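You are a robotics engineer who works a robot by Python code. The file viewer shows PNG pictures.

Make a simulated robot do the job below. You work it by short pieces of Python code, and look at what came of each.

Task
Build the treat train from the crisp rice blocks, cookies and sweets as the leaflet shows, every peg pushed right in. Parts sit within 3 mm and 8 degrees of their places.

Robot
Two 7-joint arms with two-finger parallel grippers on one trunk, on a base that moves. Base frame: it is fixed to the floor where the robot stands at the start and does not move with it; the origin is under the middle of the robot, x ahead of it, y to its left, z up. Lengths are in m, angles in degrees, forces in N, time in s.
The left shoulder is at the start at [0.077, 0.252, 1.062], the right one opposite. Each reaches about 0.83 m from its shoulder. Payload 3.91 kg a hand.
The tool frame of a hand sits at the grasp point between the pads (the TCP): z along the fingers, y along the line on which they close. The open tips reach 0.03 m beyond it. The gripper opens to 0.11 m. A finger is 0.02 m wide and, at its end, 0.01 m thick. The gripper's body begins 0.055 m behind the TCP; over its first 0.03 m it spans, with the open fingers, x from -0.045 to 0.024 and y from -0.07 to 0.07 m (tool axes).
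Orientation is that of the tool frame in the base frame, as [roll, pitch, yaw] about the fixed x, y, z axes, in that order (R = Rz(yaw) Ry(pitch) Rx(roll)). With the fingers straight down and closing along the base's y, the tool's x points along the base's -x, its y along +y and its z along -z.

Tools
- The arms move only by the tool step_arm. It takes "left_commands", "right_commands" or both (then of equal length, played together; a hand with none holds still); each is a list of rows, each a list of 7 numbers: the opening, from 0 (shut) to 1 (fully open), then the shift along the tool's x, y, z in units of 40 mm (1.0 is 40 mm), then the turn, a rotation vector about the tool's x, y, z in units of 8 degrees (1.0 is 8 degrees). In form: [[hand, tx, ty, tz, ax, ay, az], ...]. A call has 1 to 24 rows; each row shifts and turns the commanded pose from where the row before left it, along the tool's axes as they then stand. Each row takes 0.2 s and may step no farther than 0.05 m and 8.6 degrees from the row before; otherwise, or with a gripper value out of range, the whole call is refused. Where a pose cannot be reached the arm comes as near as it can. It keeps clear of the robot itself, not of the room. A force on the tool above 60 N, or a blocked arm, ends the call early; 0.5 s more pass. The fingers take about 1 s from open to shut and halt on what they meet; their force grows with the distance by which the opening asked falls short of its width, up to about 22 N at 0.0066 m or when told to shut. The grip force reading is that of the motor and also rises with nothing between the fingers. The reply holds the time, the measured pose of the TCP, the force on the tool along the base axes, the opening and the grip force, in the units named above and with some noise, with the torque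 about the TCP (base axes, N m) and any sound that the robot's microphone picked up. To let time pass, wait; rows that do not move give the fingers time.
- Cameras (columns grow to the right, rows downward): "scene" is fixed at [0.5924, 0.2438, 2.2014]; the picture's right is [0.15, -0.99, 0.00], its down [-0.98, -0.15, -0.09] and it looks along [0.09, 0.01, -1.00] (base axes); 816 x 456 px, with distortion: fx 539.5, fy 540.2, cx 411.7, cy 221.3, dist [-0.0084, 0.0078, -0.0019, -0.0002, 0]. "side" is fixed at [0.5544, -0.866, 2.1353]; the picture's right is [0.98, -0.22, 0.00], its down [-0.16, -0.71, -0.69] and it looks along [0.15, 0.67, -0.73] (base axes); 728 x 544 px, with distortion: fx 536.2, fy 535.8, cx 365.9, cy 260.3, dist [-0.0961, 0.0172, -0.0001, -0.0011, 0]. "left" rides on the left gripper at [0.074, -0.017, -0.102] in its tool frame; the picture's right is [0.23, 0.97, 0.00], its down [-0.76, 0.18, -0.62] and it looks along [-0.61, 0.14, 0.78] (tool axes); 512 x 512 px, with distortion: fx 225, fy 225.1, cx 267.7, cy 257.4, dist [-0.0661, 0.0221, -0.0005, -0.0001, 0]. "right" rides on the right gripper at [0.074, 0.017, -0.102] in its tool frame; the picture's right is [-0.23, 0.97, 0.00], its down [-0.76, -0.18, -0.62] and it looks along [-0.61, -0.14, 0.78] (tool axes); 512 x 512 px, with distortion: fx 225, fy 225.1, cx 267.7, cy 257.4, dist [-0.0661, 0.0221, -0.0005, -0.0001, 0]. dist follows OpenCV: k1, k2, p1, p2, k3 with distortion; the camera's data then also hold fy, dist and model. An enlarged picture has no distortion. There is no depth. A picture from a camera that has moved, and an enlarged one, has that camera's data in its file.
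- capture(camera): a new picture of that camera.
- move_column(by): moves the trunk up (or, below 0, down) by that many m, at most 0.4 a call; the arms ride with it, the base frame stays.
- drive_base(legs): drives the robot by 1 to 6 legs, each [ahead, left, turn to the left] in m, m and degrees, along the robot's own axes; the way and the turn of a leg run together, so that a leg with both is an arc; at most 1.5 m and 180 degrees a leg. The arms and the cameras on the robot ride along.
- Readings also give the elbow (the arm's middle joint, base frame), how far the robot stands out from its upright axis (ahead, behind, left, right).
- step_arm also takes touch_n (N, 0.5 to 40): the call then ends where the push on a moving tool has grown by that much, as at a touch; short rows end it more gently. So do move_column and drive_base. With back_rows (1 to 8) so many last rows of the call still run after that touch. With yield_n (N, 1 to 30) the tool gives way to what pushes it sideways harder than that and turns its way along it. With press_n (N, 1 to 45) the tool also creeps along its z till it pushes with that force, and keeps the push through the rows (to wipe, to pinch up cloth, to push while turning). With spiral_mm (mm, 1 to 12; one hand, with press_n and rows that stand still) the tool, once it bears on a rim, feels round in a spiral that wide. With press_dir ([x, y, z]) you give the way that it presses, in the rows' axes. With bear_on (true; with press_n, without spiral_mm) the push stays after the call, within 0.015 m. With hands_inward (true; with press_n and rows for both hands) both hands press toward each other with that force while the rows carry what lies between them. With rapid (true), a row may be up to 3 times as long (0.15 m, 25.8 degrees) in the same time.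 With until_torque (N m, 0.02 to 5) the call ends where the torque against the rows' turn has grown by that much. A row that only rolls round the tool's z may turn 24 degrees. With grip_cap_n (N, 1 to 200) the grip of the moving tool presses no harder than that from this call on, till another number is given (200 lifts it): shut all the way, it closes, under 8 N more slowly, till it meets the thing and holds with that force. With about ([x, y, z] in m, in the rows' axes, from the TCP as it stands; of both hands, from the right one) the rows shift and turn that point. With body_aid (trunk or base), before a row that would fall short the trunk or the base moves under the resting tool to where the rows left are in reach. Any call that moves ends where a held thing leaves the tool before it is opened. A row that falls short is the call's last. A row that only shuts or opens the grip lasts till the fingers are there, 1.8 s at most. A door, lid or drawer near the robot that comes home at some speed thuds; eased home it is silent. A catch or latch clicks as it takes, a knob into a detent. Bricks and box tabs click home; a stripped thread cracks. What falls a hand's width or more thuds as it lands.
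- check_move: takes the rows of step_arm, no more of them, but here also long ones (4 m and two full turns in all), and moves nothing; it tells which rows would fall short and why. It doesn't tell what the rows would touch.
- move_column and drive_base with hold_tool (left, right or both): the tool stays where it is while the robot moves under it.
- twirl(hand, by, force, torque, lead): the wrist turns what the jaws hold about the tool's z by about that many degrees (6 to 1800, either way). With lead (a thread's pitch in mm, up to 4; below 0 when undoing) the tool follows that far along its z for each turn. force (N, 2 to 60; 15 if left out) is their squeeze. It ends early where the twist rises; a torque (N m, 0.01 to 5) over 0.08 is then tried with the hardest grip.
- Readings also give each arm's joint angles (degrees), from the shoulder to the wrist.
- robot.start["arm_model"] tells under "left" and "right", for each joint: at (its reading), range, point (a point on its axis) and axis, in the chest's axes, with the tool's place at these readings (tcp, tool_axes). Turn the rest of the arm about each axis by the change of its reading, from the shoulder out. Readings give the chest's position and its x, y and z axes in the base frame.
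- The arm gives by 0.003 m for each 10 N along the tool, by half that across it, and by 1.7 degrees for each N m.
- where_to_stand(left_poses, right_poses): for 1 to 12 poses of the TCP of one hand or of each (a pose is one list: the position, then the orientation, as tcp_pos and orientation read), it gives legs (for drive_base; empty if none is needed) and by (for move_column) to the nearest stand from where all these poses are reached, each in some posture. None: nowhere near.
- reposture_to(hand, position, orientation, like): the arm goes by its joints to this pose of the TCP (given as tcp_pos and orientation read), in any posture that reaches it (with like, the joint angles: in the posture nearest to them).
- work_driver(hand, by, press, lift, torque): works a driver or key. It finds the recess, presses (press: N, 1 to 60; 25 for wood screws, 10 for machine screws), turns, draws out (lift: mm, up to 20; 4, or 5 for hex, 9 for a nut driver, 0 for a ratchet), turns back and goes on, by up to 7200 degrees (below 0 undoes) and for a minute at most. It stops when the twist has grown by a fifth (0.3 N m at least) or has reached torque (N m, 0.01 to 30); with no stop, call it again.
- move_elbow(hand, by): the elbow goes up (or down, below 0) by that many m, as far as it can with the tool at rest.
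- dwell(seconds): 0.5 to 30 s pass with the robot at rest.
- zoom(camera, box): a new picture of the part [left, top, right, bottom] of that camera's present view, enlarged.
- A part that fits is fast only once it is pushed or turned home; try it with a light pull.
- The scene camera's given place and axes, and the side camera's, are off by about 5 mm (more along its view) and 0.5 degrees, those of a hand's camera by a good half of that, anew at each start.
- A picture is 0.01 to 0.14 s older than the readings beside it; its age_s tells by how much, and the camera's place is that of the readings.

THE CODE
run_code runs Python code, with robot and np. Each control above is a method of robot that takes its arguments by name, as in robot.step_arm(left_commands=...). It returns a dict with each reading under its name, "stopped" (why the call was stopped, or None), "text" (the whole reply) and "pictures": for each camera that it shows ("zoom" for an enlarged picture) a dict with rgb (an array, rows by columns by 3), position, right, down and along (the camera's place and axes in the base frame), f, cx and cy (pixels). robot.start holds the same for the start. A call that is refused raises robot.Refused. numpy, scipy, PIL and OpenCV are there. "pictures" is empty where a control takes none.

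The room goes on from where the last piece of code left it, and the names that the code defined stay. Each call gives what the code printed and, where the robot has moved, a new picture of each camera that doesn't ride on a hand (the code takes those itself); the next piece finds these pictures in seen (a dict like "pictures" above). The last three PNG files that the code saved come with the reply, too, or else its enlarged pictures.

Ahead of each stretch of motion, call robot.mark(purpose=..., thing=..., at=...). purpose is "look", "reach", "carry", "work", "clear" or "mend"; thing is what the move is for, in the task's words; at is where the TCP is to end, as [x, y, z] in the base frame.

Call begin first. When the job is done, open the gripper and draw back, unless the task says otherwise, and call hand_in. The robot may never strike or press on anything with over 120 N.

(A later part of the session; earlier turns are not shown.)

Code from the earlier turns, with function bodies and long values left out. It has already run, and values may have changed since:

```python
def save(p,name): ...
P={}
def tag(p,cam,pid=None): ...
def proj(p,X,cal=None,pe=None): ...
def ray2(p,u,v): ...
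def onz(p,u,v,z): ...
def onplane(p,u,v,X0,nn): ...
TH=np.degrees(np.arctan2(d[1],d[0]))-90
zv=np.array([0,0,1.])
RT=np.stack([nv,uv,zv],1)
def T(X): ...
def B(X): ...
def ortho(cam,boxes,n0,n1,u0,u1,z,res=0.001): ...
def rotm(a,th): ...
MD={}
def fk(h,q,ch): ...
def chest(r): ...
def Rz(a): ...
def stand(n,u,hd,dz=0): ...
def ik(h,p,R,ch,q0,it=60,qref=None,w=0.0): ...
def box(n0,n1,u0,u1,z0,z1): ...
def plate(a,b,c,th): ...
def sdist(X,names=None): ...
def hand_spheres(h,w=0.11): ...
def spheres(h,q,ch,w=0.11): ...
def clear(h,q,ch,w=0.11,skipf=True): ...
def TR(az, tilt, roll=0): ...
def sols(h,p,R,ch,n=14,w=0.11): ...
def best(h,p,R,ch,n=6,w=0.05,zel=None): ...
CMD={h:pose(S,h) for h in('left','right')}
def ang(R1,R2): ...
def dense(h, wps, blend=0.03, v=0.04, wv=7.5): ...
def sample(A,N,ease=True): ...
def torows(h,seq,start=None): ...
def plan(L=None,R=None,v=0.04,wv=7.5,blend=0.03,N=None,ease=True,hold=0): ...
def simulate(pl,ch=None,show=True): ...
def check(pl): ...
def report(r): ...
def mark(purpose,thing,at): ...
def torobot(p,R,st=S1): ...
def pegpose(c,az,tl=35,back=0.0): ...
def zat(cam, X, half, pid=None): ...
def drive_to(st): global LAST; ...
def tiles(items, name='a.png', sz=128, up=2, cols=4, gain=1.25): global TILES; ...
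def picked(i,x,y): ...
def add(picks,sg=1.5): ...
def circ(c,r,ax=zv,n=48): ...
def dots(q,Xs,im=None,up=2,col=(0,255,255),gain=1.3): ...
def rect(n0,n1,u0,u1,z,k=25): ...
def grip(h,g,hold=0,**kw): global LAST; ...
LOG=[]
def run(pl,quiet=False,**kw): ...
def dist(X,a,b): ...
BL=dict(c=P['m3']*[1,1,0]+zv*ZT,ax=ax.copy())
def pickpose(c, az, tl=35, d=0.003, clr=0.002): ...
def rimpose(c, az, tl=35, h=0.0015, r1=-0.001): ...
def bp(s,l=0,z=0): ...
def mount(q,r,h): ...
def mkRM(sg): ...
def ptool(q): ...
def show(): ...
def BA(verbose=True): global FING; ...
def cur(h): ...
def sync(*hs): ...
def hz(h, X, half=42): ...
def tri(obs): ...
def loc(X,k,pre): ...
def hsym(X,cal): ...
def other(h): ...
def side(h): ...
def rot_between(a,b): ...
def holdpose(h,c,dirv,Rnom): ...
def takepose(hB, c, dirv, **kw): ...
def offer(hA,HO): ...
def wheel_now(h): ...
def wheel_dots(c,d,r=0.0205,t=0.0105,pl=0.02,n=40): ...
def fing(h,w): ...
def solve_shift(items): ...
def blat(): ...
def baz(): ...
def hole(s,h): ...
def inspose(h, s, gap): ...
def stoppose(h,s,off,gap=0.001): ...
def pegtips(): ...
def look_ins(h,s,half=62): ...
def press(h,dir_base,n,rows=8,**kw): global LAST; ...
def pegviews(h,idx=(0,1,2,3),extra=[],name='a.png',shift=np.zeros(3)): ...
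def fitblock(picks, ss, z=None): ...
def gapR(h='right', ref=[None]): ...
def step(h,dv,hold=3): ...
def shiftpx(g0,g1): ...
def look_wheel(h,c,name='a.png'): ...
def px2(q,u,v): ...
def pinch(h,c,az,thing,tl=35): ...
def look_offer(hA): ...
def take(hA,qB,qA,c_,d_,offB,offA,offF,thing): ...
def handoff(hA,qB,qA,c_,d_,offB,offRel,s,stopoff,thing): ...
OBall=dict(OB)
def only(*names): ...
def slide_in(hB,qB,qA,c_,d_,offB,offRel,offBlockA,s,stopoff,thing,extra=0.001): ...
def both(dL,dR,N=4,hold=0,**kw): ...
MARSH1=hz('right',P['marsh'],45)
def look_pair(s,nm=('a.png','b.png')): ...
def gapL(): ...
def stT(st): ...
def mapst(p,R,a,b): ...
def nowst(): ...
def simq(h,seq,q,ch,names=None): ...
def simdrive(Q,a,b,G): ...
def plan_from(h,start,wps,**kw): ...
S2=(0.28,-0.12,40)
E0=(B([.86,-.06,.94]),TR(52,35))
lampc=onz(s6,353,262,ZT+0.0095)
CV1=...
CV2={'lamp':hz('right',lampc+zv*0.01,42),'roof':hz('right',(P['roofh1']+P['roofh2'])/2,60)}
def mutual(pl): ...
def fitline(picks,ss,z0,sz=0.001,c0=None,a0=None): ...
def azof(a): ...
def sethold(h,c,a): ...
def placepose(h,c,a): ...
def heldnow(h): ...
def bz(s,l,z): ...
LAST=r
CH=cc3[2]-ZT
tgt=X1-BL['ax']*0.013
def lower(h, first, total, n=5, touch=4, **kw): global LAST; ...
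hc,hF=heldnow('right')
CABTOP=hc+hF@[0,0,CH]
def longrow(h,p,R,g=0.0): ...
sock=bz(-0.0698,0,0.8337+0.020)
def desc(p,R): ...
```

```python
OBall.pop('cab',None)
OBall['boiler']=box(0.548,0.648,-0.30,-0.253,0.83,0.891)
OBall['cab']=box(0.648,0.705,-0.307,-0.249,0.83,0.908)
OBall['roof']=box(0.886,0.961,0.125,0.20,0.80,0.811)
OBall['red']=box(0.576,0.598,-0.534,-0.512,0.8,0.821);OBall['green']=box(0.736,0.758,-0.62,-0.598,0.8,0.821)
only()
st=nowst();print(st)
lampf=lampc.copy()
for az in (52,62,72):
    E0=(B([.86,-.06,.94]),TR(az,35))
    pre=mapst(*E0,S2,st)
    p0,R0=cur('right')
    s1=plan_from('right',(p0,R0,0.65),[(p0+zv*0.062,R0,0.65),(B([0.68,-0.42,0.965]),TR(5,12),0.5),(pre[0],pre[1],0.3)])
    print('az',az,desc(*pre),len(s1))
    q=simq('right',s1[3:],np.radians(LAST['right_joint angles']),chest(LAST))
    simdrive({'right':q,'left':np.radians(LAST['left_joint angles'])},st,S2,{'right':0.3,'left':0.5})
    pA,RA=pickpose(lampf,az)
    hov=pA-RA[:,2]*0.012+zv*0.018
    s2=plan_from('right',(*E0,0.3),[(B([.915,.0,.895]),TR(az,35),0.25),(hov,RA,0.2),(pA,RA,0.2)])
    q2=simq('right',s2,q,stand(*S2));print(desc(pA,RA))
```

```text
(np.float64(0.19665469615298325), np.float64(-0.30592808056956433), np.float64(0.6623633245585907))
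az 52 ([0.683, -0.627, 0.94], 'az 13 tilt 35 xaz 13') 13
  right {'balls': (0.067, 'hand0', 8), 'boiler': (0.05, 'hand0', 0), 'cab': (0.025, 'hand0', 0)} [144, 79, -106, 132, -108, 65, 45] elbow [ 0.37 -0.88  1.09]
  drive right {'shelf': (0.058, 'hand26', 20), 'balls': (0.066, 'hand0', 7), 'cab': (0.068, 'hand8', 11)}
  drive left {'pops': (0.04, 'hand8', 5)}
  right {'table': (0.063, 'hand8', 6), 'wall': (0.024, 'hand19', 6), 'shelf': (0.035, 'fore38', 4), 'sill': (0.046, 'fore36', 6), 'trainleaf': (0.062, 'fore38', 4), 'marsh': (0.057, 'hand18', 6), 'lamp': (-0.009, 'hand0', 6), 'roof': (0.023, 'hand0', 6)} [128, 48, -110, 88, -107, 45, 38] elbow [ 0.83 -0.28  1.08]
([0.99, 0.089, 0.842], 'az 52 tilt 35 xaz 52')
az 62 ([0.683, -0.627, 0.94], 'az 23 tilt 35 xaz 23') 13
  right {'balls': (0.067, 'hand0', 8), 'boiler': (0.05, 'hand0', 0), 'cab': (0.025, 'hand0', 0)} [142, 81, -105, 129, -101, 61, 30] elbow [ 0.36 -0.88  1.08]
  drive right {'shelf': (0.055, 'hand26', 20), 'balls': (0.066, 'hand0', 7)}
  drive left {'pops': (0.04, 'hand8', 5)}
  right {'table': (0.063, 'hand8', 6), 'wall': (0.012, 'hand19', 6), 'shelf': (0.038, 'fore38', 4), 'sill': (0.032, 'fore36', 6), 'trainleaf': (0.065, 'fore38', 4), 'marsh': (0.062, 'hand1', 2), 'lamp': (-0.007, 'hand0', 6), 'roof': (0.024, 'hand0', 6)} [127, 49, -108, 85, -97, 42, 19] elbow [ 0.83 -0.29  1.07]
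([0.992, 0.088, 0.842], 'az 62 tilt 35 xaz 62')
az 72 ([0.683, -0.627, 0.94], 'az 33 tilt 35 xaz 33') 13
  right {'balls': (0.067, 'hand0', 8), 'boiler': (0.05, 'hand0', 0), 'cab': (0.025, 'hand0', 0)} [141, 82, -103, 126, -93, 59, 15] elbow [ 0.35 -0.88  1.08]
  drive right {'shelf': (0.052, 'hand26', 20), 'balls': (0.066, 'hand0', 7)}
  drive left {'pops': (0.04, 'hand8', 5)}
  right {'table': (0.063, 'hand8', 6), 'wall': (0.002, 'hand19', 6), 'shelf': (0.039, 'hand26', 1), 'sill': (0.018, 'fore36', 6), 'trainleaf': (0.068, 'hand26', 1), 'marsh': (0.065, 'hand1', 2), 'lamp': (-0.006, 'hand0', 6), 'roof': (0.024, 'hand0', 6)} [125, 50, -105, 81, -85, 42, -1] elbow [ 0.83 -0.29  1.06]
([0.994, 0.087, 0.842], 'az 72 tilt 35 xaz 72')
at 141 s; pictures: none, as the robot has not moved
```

```python
AZL=45
E0=(B([.86,-.06,.94]),TR(AZL,35));st=nowst();pre=mapst(*E0,S2,st)
mark('clear','cab block',CMD['right'][0]+zv*0.004)
r=robot.step_arm(right_commands=[[0,0,0,-0.0036/0.04,0,0,0]]);LAST=r
r=grip('right',0.65)
sync('right');p0,R0=CMD['right']
pl=plan(R=[(p0+zv*0.066,R0,0.65),(B([0.68,-0.42,0.968]),TR(2,12),0.45),(pre[0],pre[1],0.2)],blend=0.025)
q=simq('right',pl['right'][3:],np.radians(LAST['right_joint angles']),chest(LAST))
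simdrive({'right':q,'left':np.radians(LAST['left_joint angles'])},st,S2,{'right':0.3,'left':0.5})
mark('reach','yellow lamp',pre[0])
r=run(pl)
qt=zat('scene',bz(0,0,0.86),40);save(qt['rgb'],'a.png')
qa=hz('left',bz(0.0,0,0.86),100);save(qa['rgb'],'b.png')
qsd=zat('side',bz(-0.01,0,0.86),30);save(qsd['rgb'],'c.png')
```

```text
t 142.2 stopped: None
left T [ 0.5756 -0.1359  0.9297] err mm [ 0.6 -0.9 -0.3] deg 0.24 F [0.1 0.3 0.1] w 0.0552 gf 0.0 q [110, 78, -90, 130, -33, 38, -76] elb [0.37 0.27 1.04]
right T [ 0.6758 -0.2775  0.8986] err mm [0.3 0.5 0. ] deg 0.13 F [0.4 0.1 0.1] w 0.0717 gf 0.1 q [136, 8, -101, 92, -77, 81, 83] elb [ 0.6  -0.58  1.13]
right joints allow a turn about the tool's z of: [90.0, -250.0]
  right {'balls': (0.069, 'hand0', 7), 'boiler': (0.054, 'hand0', 0), 'cab': (0.029, 'hand0', 0)} [145, 77, -108, 133, -111, 68, 55] elbow [ 0.38 -0.87  1.09]
  drive right {'shelf': (0.061, 'hand26', 20), 'balls': (0.066, 'hand0', 1), 'cab': (0.068, 'hand8', 11)}
  drive left {'pops': (0.04, 'hand8', 5)}
t 145.5 stopped: None
left T [ 0.5756 -0.1359  0.9297] err mm [ 0.6 -0.9 -0.3] deg 0.24 F [-0.8  0.3  0. ] w 0.0552 gf 0.1 q [110, 78, -90, 130, -33, 38, -76] elb [0.37 0.27 1.04]
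right T [ 0.6823 -0.6266  0.9393] err mm [-0.9  0.6 -0.7] deg 0.50 F [-0.4  0.3  0.8] w 0.0218 gf 0.0 q [144, 77, -107, 133, -112, 69, 56] elb [ 0.38 -0.87  1.09]
right joints allow a turn about the tool's z of: [110.0, -230.0]
at 146 s; pictures: scene, side, a.png, b.png, c.png
```

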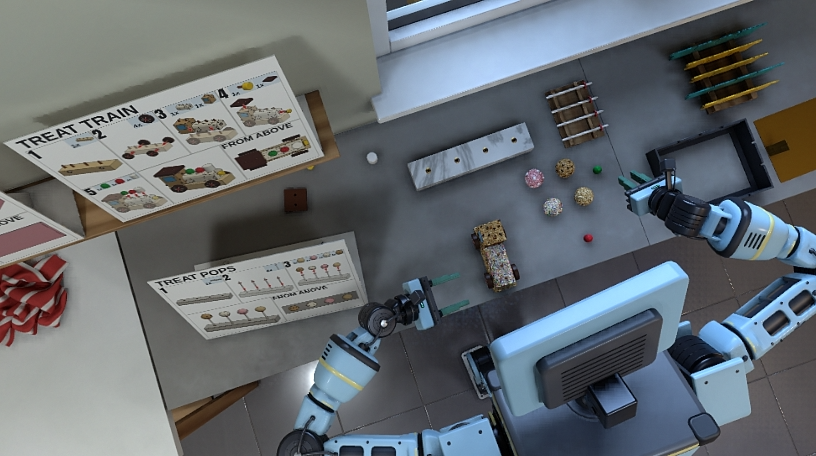

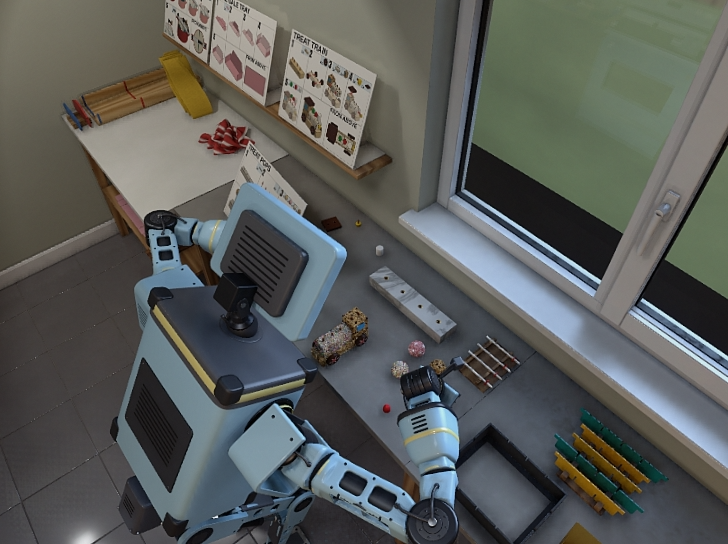

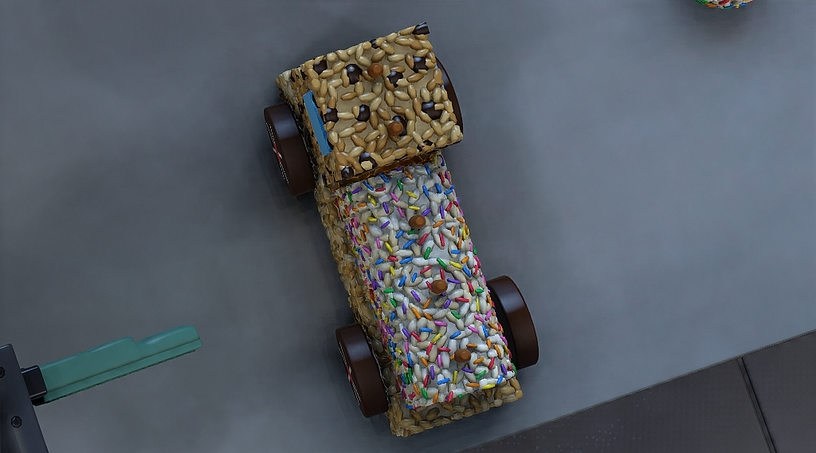

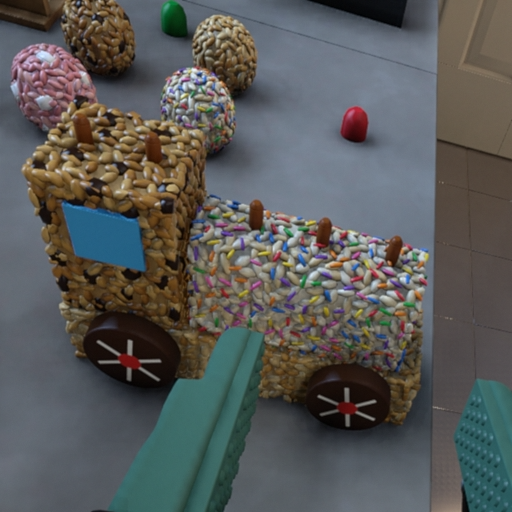

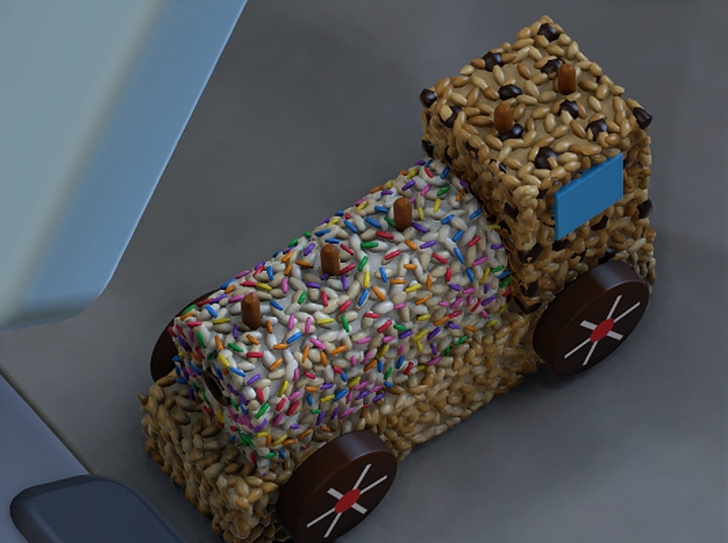

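```python
V3={'scene':qt,'left':qa,'side':qsd,'sock':zat('side',sock,14)}
mark('reach','yellow lamp',E0[0])
r=drive_to(S2)
sync();print(desc(*CMD['right']))
pA,RA=pickpose(lampf,AZL)
hov=pA-RA[:,2]*0.016+zv*0.016
pl=plan(R=[(B([.915,.0,.893]),RA,0.2),(hov,RA,0.2)],hold=1)
q2=simq('right',pl['right'],np.radians(LAST['right_joint angles']),chest(LAST));check(pl)
q=zat('side',lampf,14);save(dots(q,circ(lampf,0.00975),up=1),'a.png')
```

```text
leg [0.14559568 0.14828204] 39.33763667544141
stand [ 0.28312076 -0.12028805  0.        ] 39.362363324558586
t 148.1 stopped: None
left T [0.4729 0.2499 0.9298] err mm [0. 0. 0.] deg 0.00 F [-0.4  0.5 -0.2] w 0.0552 gf 0.1 q [110, 78, -90, 130, -33, 38, -76] elb [0.06 0.43 1.04]
right T [ 0.8628 -0.066   0.9398] err mm [0. 0. 0.] deg 0.00 F [ 0.5  1.  -1. ] w 0.0218 gf 0.1 q [144, 77, -107, 133, -112, 69, 56] elb [ 0.78 -0.45  1.09]
([0.863, -0.066, 0.939], 'az 43 tilt 35 xaz 44')
  right {'wall': (0.033, 'hand26', 6), 'shelf': (0.035, 'fore38', 5), 'sill': (0.058, 'hand19', 3), 'trainleaf': (0.054, 'fore38', 6), 'marsh': (0.057, 'hand1', 2), 'lamp': (0.015, 'hand0', 7), 'roof': (0.043, 'hand0', 7)} [132, 47, -109, 92, -110, 51, 49] elbow [ 0.83 -0.29  1.09]
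every row is in reach
at 148 s; pictures: scene, side, a.png
```

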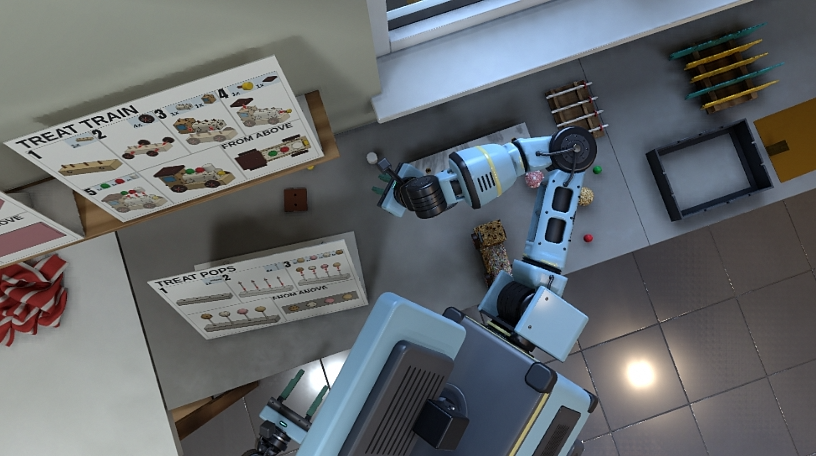

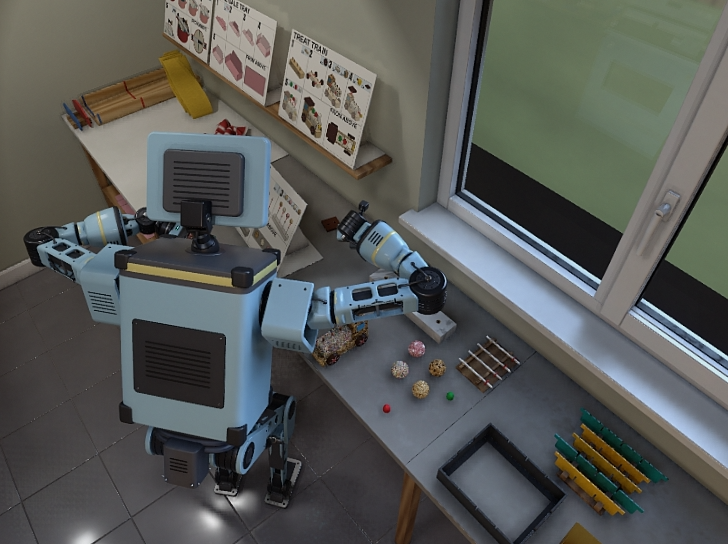

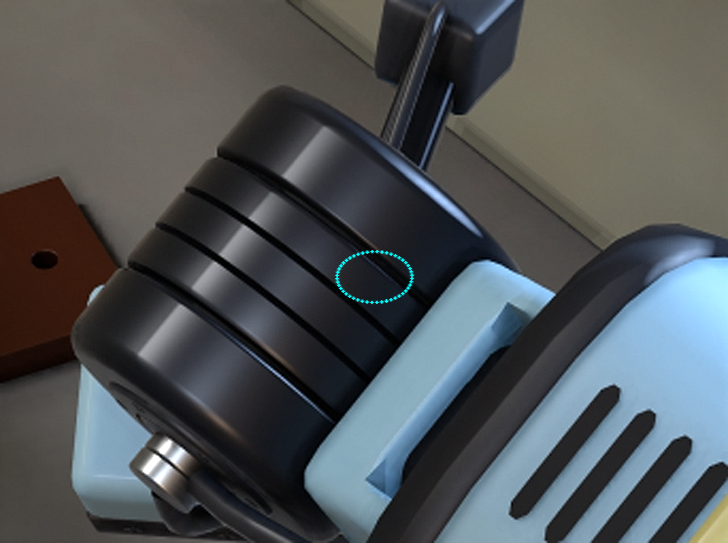

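```python
ql0=hz('right',lampf,25);qm0=hz('right',B([0.962,-0.061,0.815]),35)
mark('reach','yellow lamp',hov)
r=run(pl)
LR,LT=0.00975,0.0095
ql1=hz('right',lampf+zv*0.005,35)
def lampdots(c,d,pl=0.02): return np.vstack([circ(c,LR,d,32),circ(c-d*LT,LR,d,32),circ(c+d*pl,0.0015,d,6)])
save(dots(ql1,lampdots(lampf,zv),gain=1.8),'a.png');save(dots(ql0,lampdots(lampf,zv),gain=1.8),'b.png')
qr1=hz('right',(P['roofh1']+P['roofh2'])/2,70);save(dots(qr1,[P['roofh1'],P['roofh2']],gain=1.8),'c.png')
```

```text
t 150.5 stopped: None
left T [0.4729 0.2498 0.9301] err mm [-0.1 -0.4 -0.2] deg 0.14 F [ 0.   0.2 -0.3] w 0.0552 gf 0.0 q [110, 78, -90, 130, -33, 38, -76] elb [0.06 0.43 1.04]
right T [0.9823 0.081  0.8715] err mm [-0.2 -2.8  0.9] deg 0.29 F [0.1 0.5 0.2] w 0.0218 gf 0.0 q [131, 48, -108, 93, -111, 52, 49] elb [ 0.84 -0.29  1.09]
right joints allow a turn about the tool's z of: [130.0, -220.0]
at 151 s; pictures: scene, side, a.png, b.png, c.png
```

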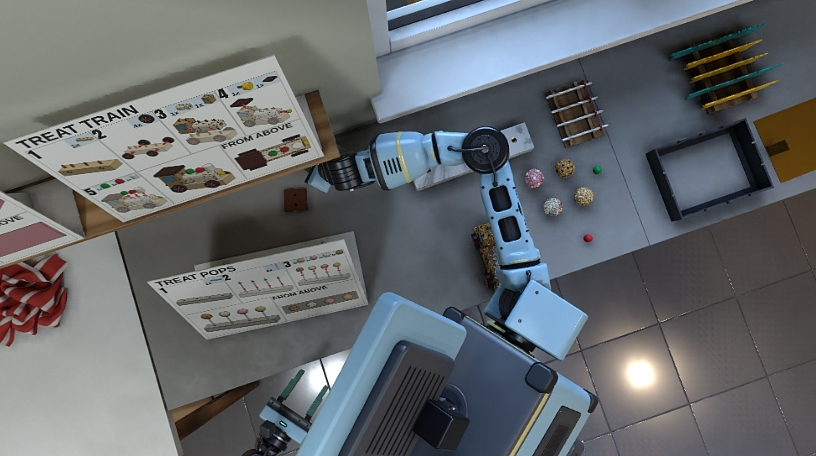

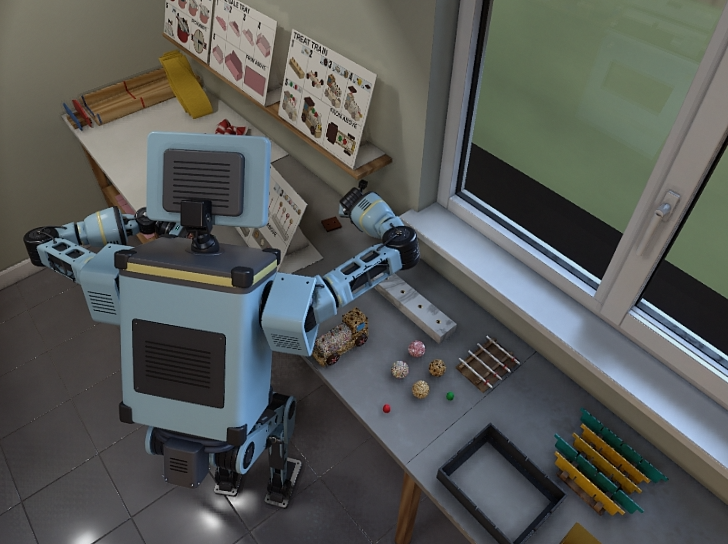

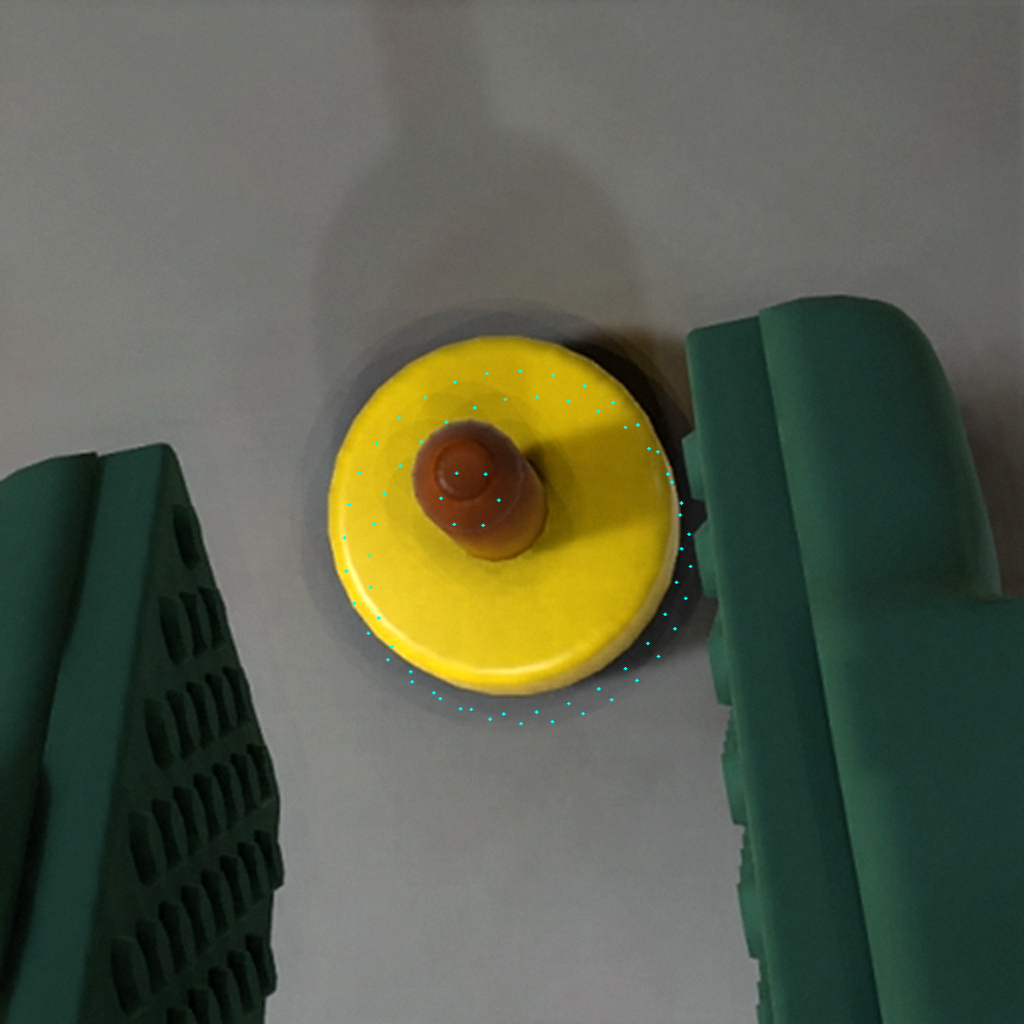

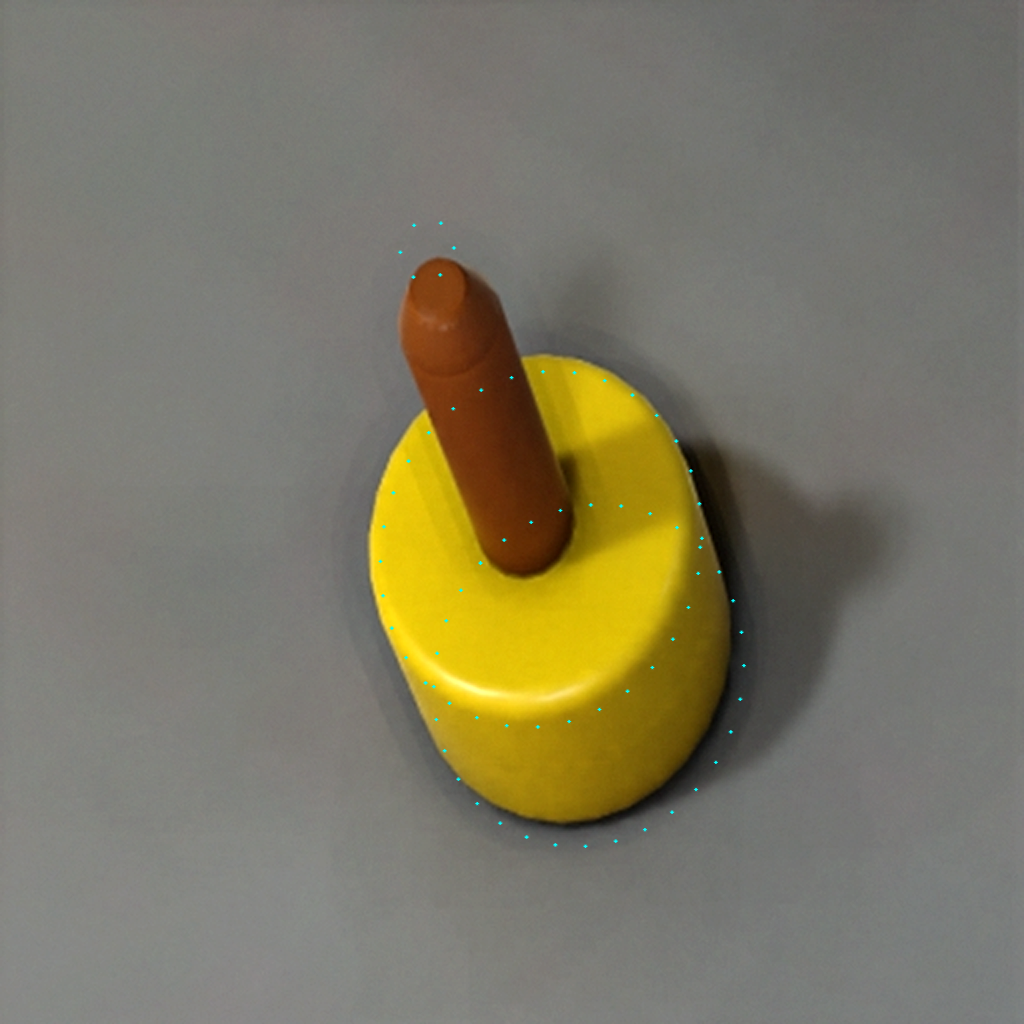

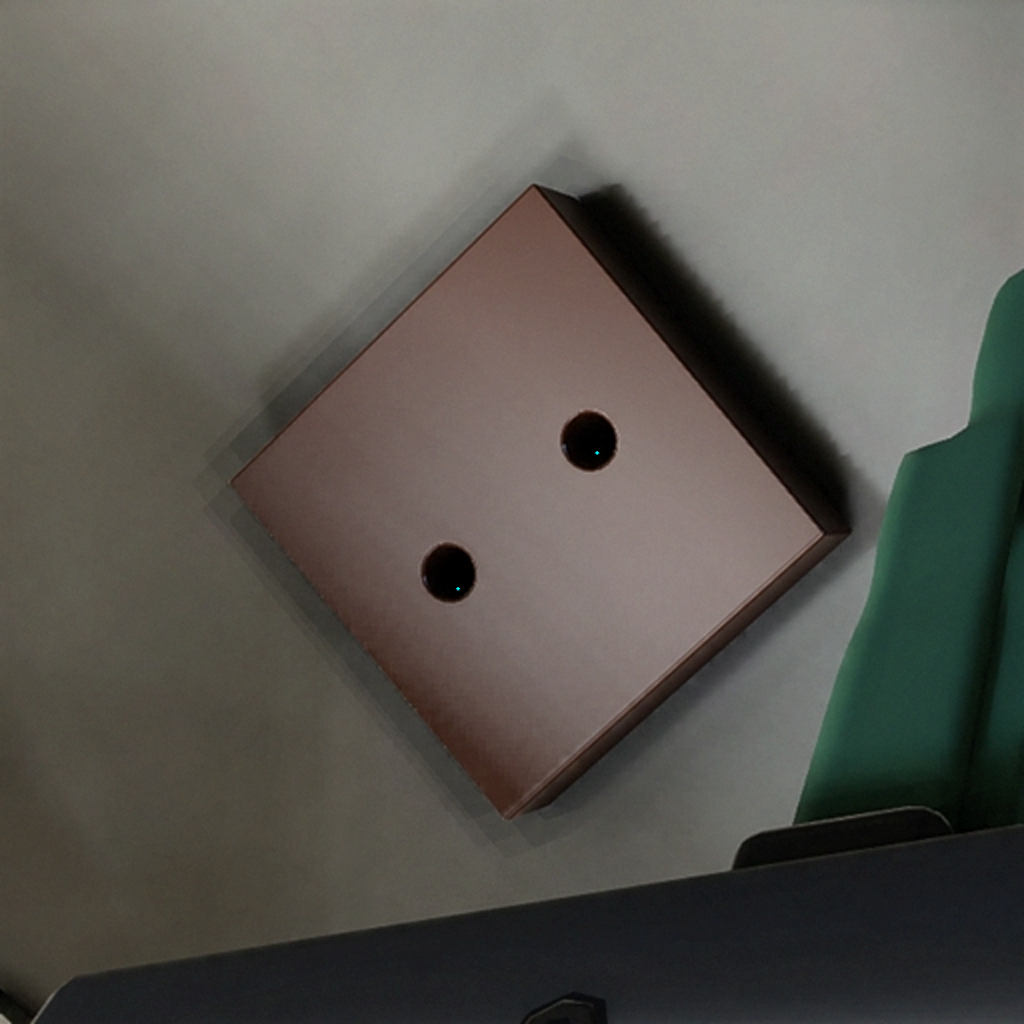

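```python
c1=onz(*px2(ql1,498,508),lampf[2]);print(T(c1))
print('tri face',[np.round(T(x),4) if i==0 else x for i,x in enumerate(tri([px2(ql1,498,508),px2(ql0,529,532)]))])
print('tri tip',[np.round(T(x),4) if i==0 else x for i,x in enumerate(tri([px2(ql1,463,470),px2(ql0,438,287)]))])
lampf=c1
r=pinch('right',lampf,AZL,'yellow lamp')
c_,d_=wheel_now('right');q=hz('right',c_,35);save(dots(q,lampdots(c_,d_,0.017),gain=1.8),'a.png');ql2=q
```

```text
[0.99870648 0.1005432  0.8092    ]
tri face [array([0.9987, 0.1008, 0.8078]), array([0.0001, 0.0001])]
tri tip [array([0.9987, 0.1007, 0.8244]), array([0., 0.])]
t 152.1 stopped: None
left T [0.4727 0.2499 0.93  ] err mm [-0.3 -0.3 -0.3] deg 0.14 F [-0.5  0.1 -0.6] w 0.0552 gf 0.1 q [110, 78, -90, 130, -33, 38, -76] elb [0.06 0.43 1.04]
right T [0.9907 0.0942 0.8411] err mm [ 0.4  2.2 -0.4] deg 0.42 F [ 0.  -0.4  2.5] w 0.0046 gf 22.6 q [127, 45, -108, 88, -112, 49, 49] elb [ 0.84 -0.27  1.07]
right joints allow a turn about the tool's z of: [130.0, -230.0]
at [ 0.1  1.7 -0.6]
(array([-0.00938626,  0.        ,  0.03216479]), array([ 0.57370344, -0.00526318, -0.81904619]))
at 152 s; pictures: scene, side, a.png
```

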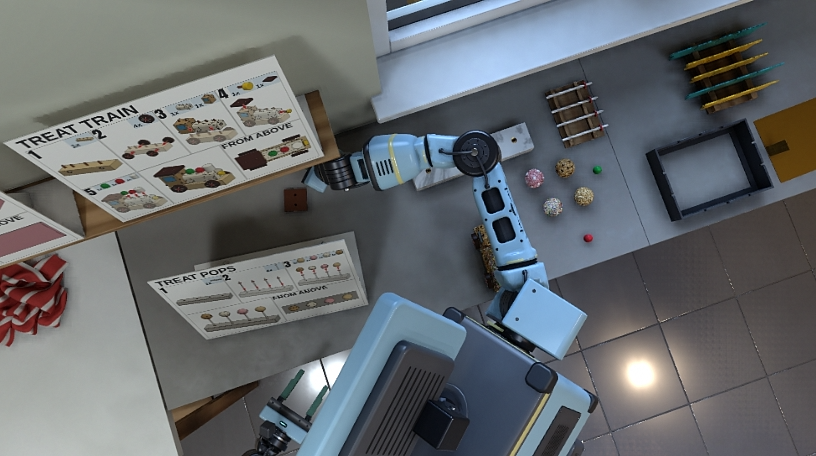

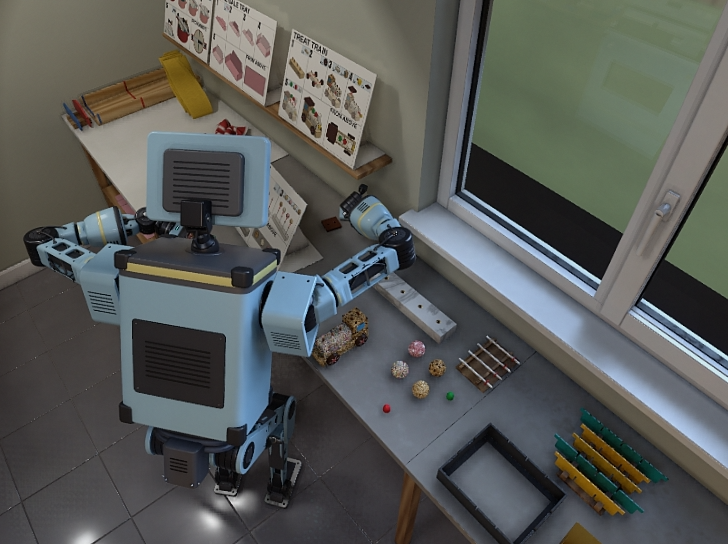

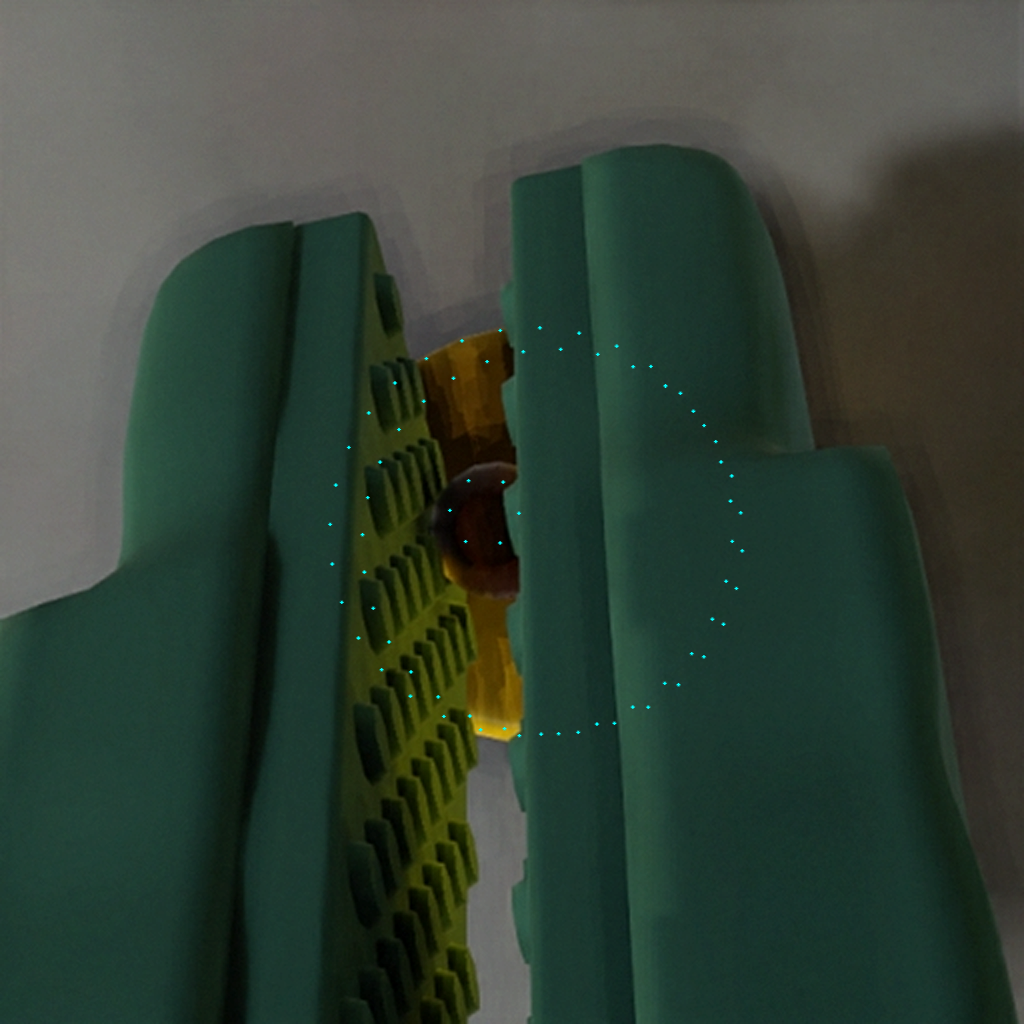

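```python
LP=0.0166
OBall.pop('lamp',None);only()
def azv(a): return B([np.cos(np.radians(a)),np.sin(np.radians(a)),0])
def lamp_offer(HO,az,tl):
    # az: azimuth toward which the giver (right hand) points
    e=azv(az);dv=(-e+zv)/np.sqrt(2)
    return holdpose('right',HO,dv,TR(az,80)),dv
def lamp_take(c,dv,az,tl,**kw):
    p,R=rimpose(np.zeros(3),az+180,tl,**kw);Q=rot_between(-azv(az),dv);return c+Q@p,Q@R
sync();p0,R0=CMD['right']
out=[(p0+zv*0.022-azv(AZL)*0.006,R0,0),(B([.915,.0,.893]),R0,0),(E0[0],R0,0)]
so=plan(R=out)['right'];qR=simq('right',so,np.radians(LAST['right_joint angles']),chest(LAST));qL=np.radians(LAST['left_joint angles'])
st=nowst()
for S4,HO,az,tl in (((0.10,-0.45,25),B([.60,-.40,.955]),115,30),((0.12,-0.42,25),B([.60,-.39,.955]),110,25),((0.10,-0.40,10),B([.59,-.39,.955]),100,25),((0.14,-0.46,35),B([.60,-.39,.955]),120,25)):
    print('==',S4)
    simdrive({'right':qR,'left':qL},st,S4,{'right':0,'left':0.5});ch=stand(*S4)
    r0=mapst(E0[0],R0,st,S4);l0=mapst(*CMD['left'],st,S4);print(desc(*r0),desc(*l0))
    (pg_,Rg_),dv=lamp_offer(HO,az,tl);pt_,Rt_=lamp_take(HO,dv,az,tl)
    a=plan_from('right',(*r0,0),[(pg_,Rg_,0)]);q1_=simq('right',a,qR,ch)
    b=plan_from('left',(*l0,0.5),[(pt_-Rt_[:,2]*0.05,Rt_,0.35),(pt_,Rt_,0.35)]);q2_=simq('left',b,qL,ch)
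    pi_,Ri_=rimpose(sock-BL['ax']*0.024,baz(),tl)
    c=plan_from('left',(pt_,Rt_,0),[(pi_-BL['ax']*0.02+zv*0.05,Ri_,0),(pi_,Ri_,0),(pi_+BL['ax']*0.022,Ri_,0)]);print(len(a),len(b),len(c));q3_=simq('left',c,q2_,ch)
print(np.degrees(MD['left']['lim']).round())
```

```text
right {'wall': (0.03, 'hand26', 0), 'shelf': (0.04, 'fore38', 1), 'sill': (0.057, 'hand19', 3), 'trainleaf': (0.064, 'fore38', 1), 'marsh': (0.066, 'hand1', 3), 'roof': (0.039, 'hand0', 0)} [143, 76, -106, 133, -111, 68, 56] elbow [ 0.78 -0.45  1.09]
== (0.1, -0.45, 25)
  drive right {'shelf': (0.062, 'hand26', 0), 'balls': (0.066, 'hand1', 20), 'cab': (0.056, 'hand8', 10)}
  drive left {}
([0.674, -0.535, 0.94], 'az 31 tilt 35 xaz 30') ([0.375, -0.138, 0.93], 'az -66 tilt 70 xaz -66')
  right {'balls': (0.066, 'hand1', 0)} [117, 69, -93, 109, -11, 50, -91] elbow [ 0.53 -0.86  1.05]
  left {'boiler': (0.032, 'hand12', 9), 'cab': (0.037, 'hand8', 9)} [120, 21, -98, 102, -43, 11, -53] elbow [0.31 0.03 1.05]
15 10 14
  left {'train': (-0.003, 'hand0', 13), 'boiler': (0.006, 'hand0', 13), 'cab': (0.043, 'hand8', 0), 'IKERR': (np.float64(0.006), 8)} [162, 1, -132, 120, 70, -37, -78] elbow [ 0.31 -0.09  1.26]
== (0.12, -0.42, 25)
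  drive right {'shelf': (0.062, 'hand26', 0), 'balls': (0.066, 'hand1', 20), 'cab': (0.056, 'hand8', 11)}
  drive left {}
([0.694, -0.505, 0.94], 'az 31 tilt 35 xaz 30') ([0.395, -0.108, 0.93], 'az -66 tilt 70 xaz -66')
  right {'balls': (0.066, 'hand1', 0)} [122, 77, -101, 118, -9, 43, -93] elbow [ 0.53 -0.86  1.06]
  left {'boiler': (0.042, 'hand14', 9), 'cab': (0.036, 'hand8', 9)} [124, 19, -99, 103, -46, 16, -47] elbow [0.34 0.05 1.07]
14 10 15
  left {'train': (-0.001, 'hand0', 14), 'boiler': (0.006, 'hand0', 14), 'cab': (0.04, 'hand8', 0), 'IKERR': (np.float64(0.0191), 8)} [163, -2, -128, 119, 82, -39, -84] elbow [ 0.34 -0.08  1.26]
== (0.1, -0.4, 10)
  drive right {'shelf': (0.062, 'hand26', 0), 'balls': (0.066, 'hand0', 18), 'cab': (0.057, 'hand8', 9)}
  drive left {}
([0.632, -0.63, 0.94], 'az 16 tilt 35 xaz 15') ([0.447, -0.17, 0.93], 'az -81 tilt 70 xaz -81')
  right {} [105, 58, -79, 111, -26, 39, -77] elbow [ 0.46 -0.86  1.01]
  left {'boiler': (0.042, 'hand14', 7), 'cab': (0.03, 'hand8', 7)} [122, 35, -97, 108, -44, 21, -53] elbow [0.39 0.08 1.06]
15 8 16
  left {'train': (-0.001, 'hand0', 15), 'boiler': (0.006, 'hand0', 15), 'cab': (0.033, 'hand8', 0), 'IKERR': (np.float64(0.0121), 8)} [162, 10, -131, 127, 76, -46, -73] elbow [ 0.39 -0.06  1.26]
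== (0.14, -0.46, 35)
  drive right {'shelf': (0.062, 'hand26', 0), 'balls': (0.066, 'hand1', 20), 'cab': (0.056, 'hand8', 13)}
  drive left {}
([0.72, -0.444, 0.94], 'az 41 tilt 35 xaz 40') ([0.357, -0.105, 0.93], 'az -56 tilt 70 xaz -56')
  right {'balls': (0.066, 'hand1', 0)} [134, 84, -114, 121, -9, 47, -95] elbow [ 0.59 -0.85  1.06]
  left {'boiler': (0.042, 'hand12', 10), 'cab': (0.051, 'hand8', 10)} [129, 14, -104, 105, -50, 7, -39] elbow [0.3  0.02 1.09]
14 11 14
  left {'train': (-0.001, 'hand0', 13), 'boiler': (0.006, 'hand0', 13), 'cab': (0.056, 'hand8', 0), 'IKERR': (np.float64(0.012), 8)} [163, -5, -127, 116, 84, -34, -93] elbow [ 0.3  -0.1   1.26]
[[ -66.  170.]
 [ -23.  147.]
 [-147.  147.]
 [   2.  144.]
 [-164.  164.]
 [-115.  115.]
 [-172.  172.]]
at 152 s; pictures: none, as the robot has not moved
```

```python
def simq2(h,seq,q,ch):
    Q=[q]
    for p,R,g in seq: q,e=ik(h,p,R,ch,q,30);Q.append(q)
    Q=np.degrees(Q);lim=np.degrees(MD[h]['lim'])
    print('     max step',np.abs(np.diff(Q,axis=0)).max(0).round(),'min|q6|',np.abs(Q[:,5]).min().round(),'margin',np.minimum(Q-lim[:,0],lim[:,1]-Q).min(0).round())
    return simq(h,seq,np.radians(Q[0]),ch)
for S4,HO,az,tl in (((0.18,-0.52,45),B([.59,-.39,.965]),140,25),((0.20,-0.55,55),B([.59,-.385,.965]),150,25),((0.14,-0.50,45),B([.58,-.385,.965]),145,20),((0.16,-0.46,45),B([.58,-.385,.965]),150,20)):
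    print('==',S4)
    simdrive({'right':qR,'left':qL},st,S4,{'right':0,'left':0.5});ch=stand(*S4)
    r0=mapst(E0[0],R0,st,S4);l0=mapst(*CMD['left'],st,S4);print(desc(*r0),desc(*l0))
    (pg_,Rg_),dv=lamp_offer(HO,az,tl);pt_,Rt_=lamp_take(HO,dv,az,tl)
    a=plan_from('right',(*r0,0),[(pg_,Rg_,0)]);q1_=simq2('right',a,qR,ch)
    b=plan_from('left',(*l0,0.5),[(pt_-Rt_[:,2]*0.05,Rt_,0.35),(pt_,Rt_,0.35)]);q2_=simq2('left',b,qL,ch)
    pi_,Ri_=rimpose(sock-BL['ax']*0.024,baz(),tl)
    c=plan_from('left',(pt_,Rt_,0),[(pi_-BL['ax']*0.02+zv*0.05,Ri_,0),(pi_,Ri_,0),(pi_+BL['ax']*0.022,Ri_,0)]);print(len(a),len(b),len(c));q3_=simq2('left',c,q2_,ch)
```

```text
== (0.18, -0.52, 45)
  drive right {'shelf': (0.062, 'hand26', 0), 'balls': (0.068, 'hand1', 20), 'cab': (0.056, 'hand8', 14)}
  drive left {}
([0.748, -0.404, 0.94], 'az 51 tilt 35 xaz 50') ([0.332, -0.133, 0.93], 'az -46 tilt 70 xaz -46')
     max step [ 1.  3.  2.  2. 13.  6. 16.] min|q6| 36.0 margin [27. 54. 33.  8. 53. 47. 77.]
  right {'balls': (0.068, 'hand1', 0)} [136, 83, -114, 121, -10, 56, -95] elbow [ 0.69 -0.83  1.07]
     max step [13. 12. 12.  4.  8. 13. 13.] min|q6| 7.0 margin [ 13.  26.  19.   9. 101.  77.  96.]
  left {'boiler': (0.052, 'hand8', 10)} [155, 3, -126, 119, -41, -25, -22] elbow [ 0.26 -0.09  1.23]
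15 11 12
     max step [ 6.  3.  4.  4. 32. 10. 29.] min|q6| 14.0 margin [ 0. 19. 16. 17. 76. 85. 67.]
  left {'train': (-0.001, 'hand1', 11), 'boiler': (0.006, 'hand0', 11), 'IKERR': (np.float64(0.0318), 6)} [163, -4, -128, 116, 85, -30, -104] elbow [ 0.27 -0.13  1.26]
== (0.2, -0.55, 55)
  drive right {'shelf': (0.062, 'hand26', 0), 'cab': (0.033, 'hand0', 20)}
  drive left {}
([0.739, -0.337, 0.94], 'az 61 tilt 35 xaz 60') ([0.283, -0.142, 0.93], 'az -36 tilt 70 xaz -36')
     max step [ 1.  4.  2.  2. 12.  6. 16.] min|q6| 38.0 margin [26. 50. 26.  8. 53. 47. 79.]
  right {'cab': (0.028, 'hand0', 2)} [144, 90, -121, 123, -12, 61, -93] elbow [ 0.74 -0.8   1.06]
     max step [15. 15. 15.  4. 10. 15. 15.] min|q6| 1.0 margin [ 9. 19. 16.  7. 98. 77. 96.]
  left {'boiler': (0.055, 'hand8', 10)} [159, -4, -126, 119, -36, -29, -22] elbow [ 0.23 -0.14  1.24]
15 11 11
     max step [ 5.  5.  3.  4. 24.  7. 28.] min|q6| 0.0 margin [  0.   1.   8.  21. 128.  86. 122.]
  left {'train': (0.013, 'hand0', 10), 'boiler': (0.028, 'hand0', 4), 'IKERR': (np.float64(0.0669), 10)} [170, -22, -139, 112, -23, 6, 11] elbow [ 0.28 -0.25  1.27]
== (0.14, -0.5, 45)
  drive right {'shelf': (0.062, 'hand26', 0), 'cab': (0.026, 'hand0', 17)}
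  drive left {}
([0.708, -0.384, 0.94], 'az 51 tilt 35 xaz 50') ([0.292, -0.113, 0.93], 'az -46 tilt 70 xaz -46')
     max step [ 1.  3.  1.  2. 12.  6. 15.] min|q6| 39.0 margin [27. 54. 34.  9. 53. 47. 75.]
  right {'cab': (0.058, 'hand0', 0)} [135, 81, -113, 113, -9, 67, -97] elbow [ 0.66 -0.8   1.07]
     max step [17. 18. 17.  5. 11. 20. 18.] min|q6| 3.0 margin [ 2. 14. 11.  8. 93. 77. 96.]
  left {'boiler': (0.064, 'hand8', 11)} [166, -9, -129, 115, -35, -26, -12] elbow [ 0.24 -0.14  1.27]
16 12 12
     max step [ 3.  9.  7.  4. 41. 17. 42.] min|q6| 3.0 margin [  0.   6.  13.  26.  96.  86. 117.]
  left {'train': (-0.0, 'hand1', 11), 'boiler': (0.005, 'hand0', 11), 'IKERR': (np.float64(0.0179), 8)} [164, -13, -129, 103, -67, 29, 53] elbow [ 0.26 -0.16  1.26]
== (0.16, -0.46, 45)
  drive right {'shelf': (0.062, 'hand26', 0), 'cab': (0.029, 'hand0', 19)}
  drive left {}
([0.728, -0.344, 0.94], 'az 51 tilt 35 xaz 50') ([0.312, -0.073, 0.93], 'az -46 tilt 70 xaz -46')
     max step [ 1.  4.  2.  2. 11.  6. 14.] min|q6| 42.0 margin [27. 51. 29.  9. 53. 42. 75.]
  right {'boiler': (0.067, 'hand0', 5), 'cab': (0.028, 'hand0', 1)} [141, 86, -118, 116, -11, 73, -97] elbow [ 0.66 -0.78  1.06]
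     max step [23. 20. 23.  5. 19. 24. 24.] min|q6| 8.0 margin [ 0. 11.  9.  3. 91. 77. 96.]
  left {'boiler': (0.068, 'hand8', 11)} [167, -12, -122, 120, -8, -33, -31] elbow [ 0.27 -0.13  1.28]
17 12 11
     max step [ 3.  3.  3.  4. 21.  5. 17.] min|q6| 24.0 margin [ 0. 11. 24. 22. 62. 79. 59.]
  left {'train': (-0.0, 'hand0', 10), 'boiler': (0.005, 'hand0', 10), 'IKERR': (np.float64(0.004), 3)} [162, -12, -122, 107, 101, -36, -113] elbow [ 0.29 -0.11  1.25]
at 152 s; pictures: none, as the robot has not moved
```

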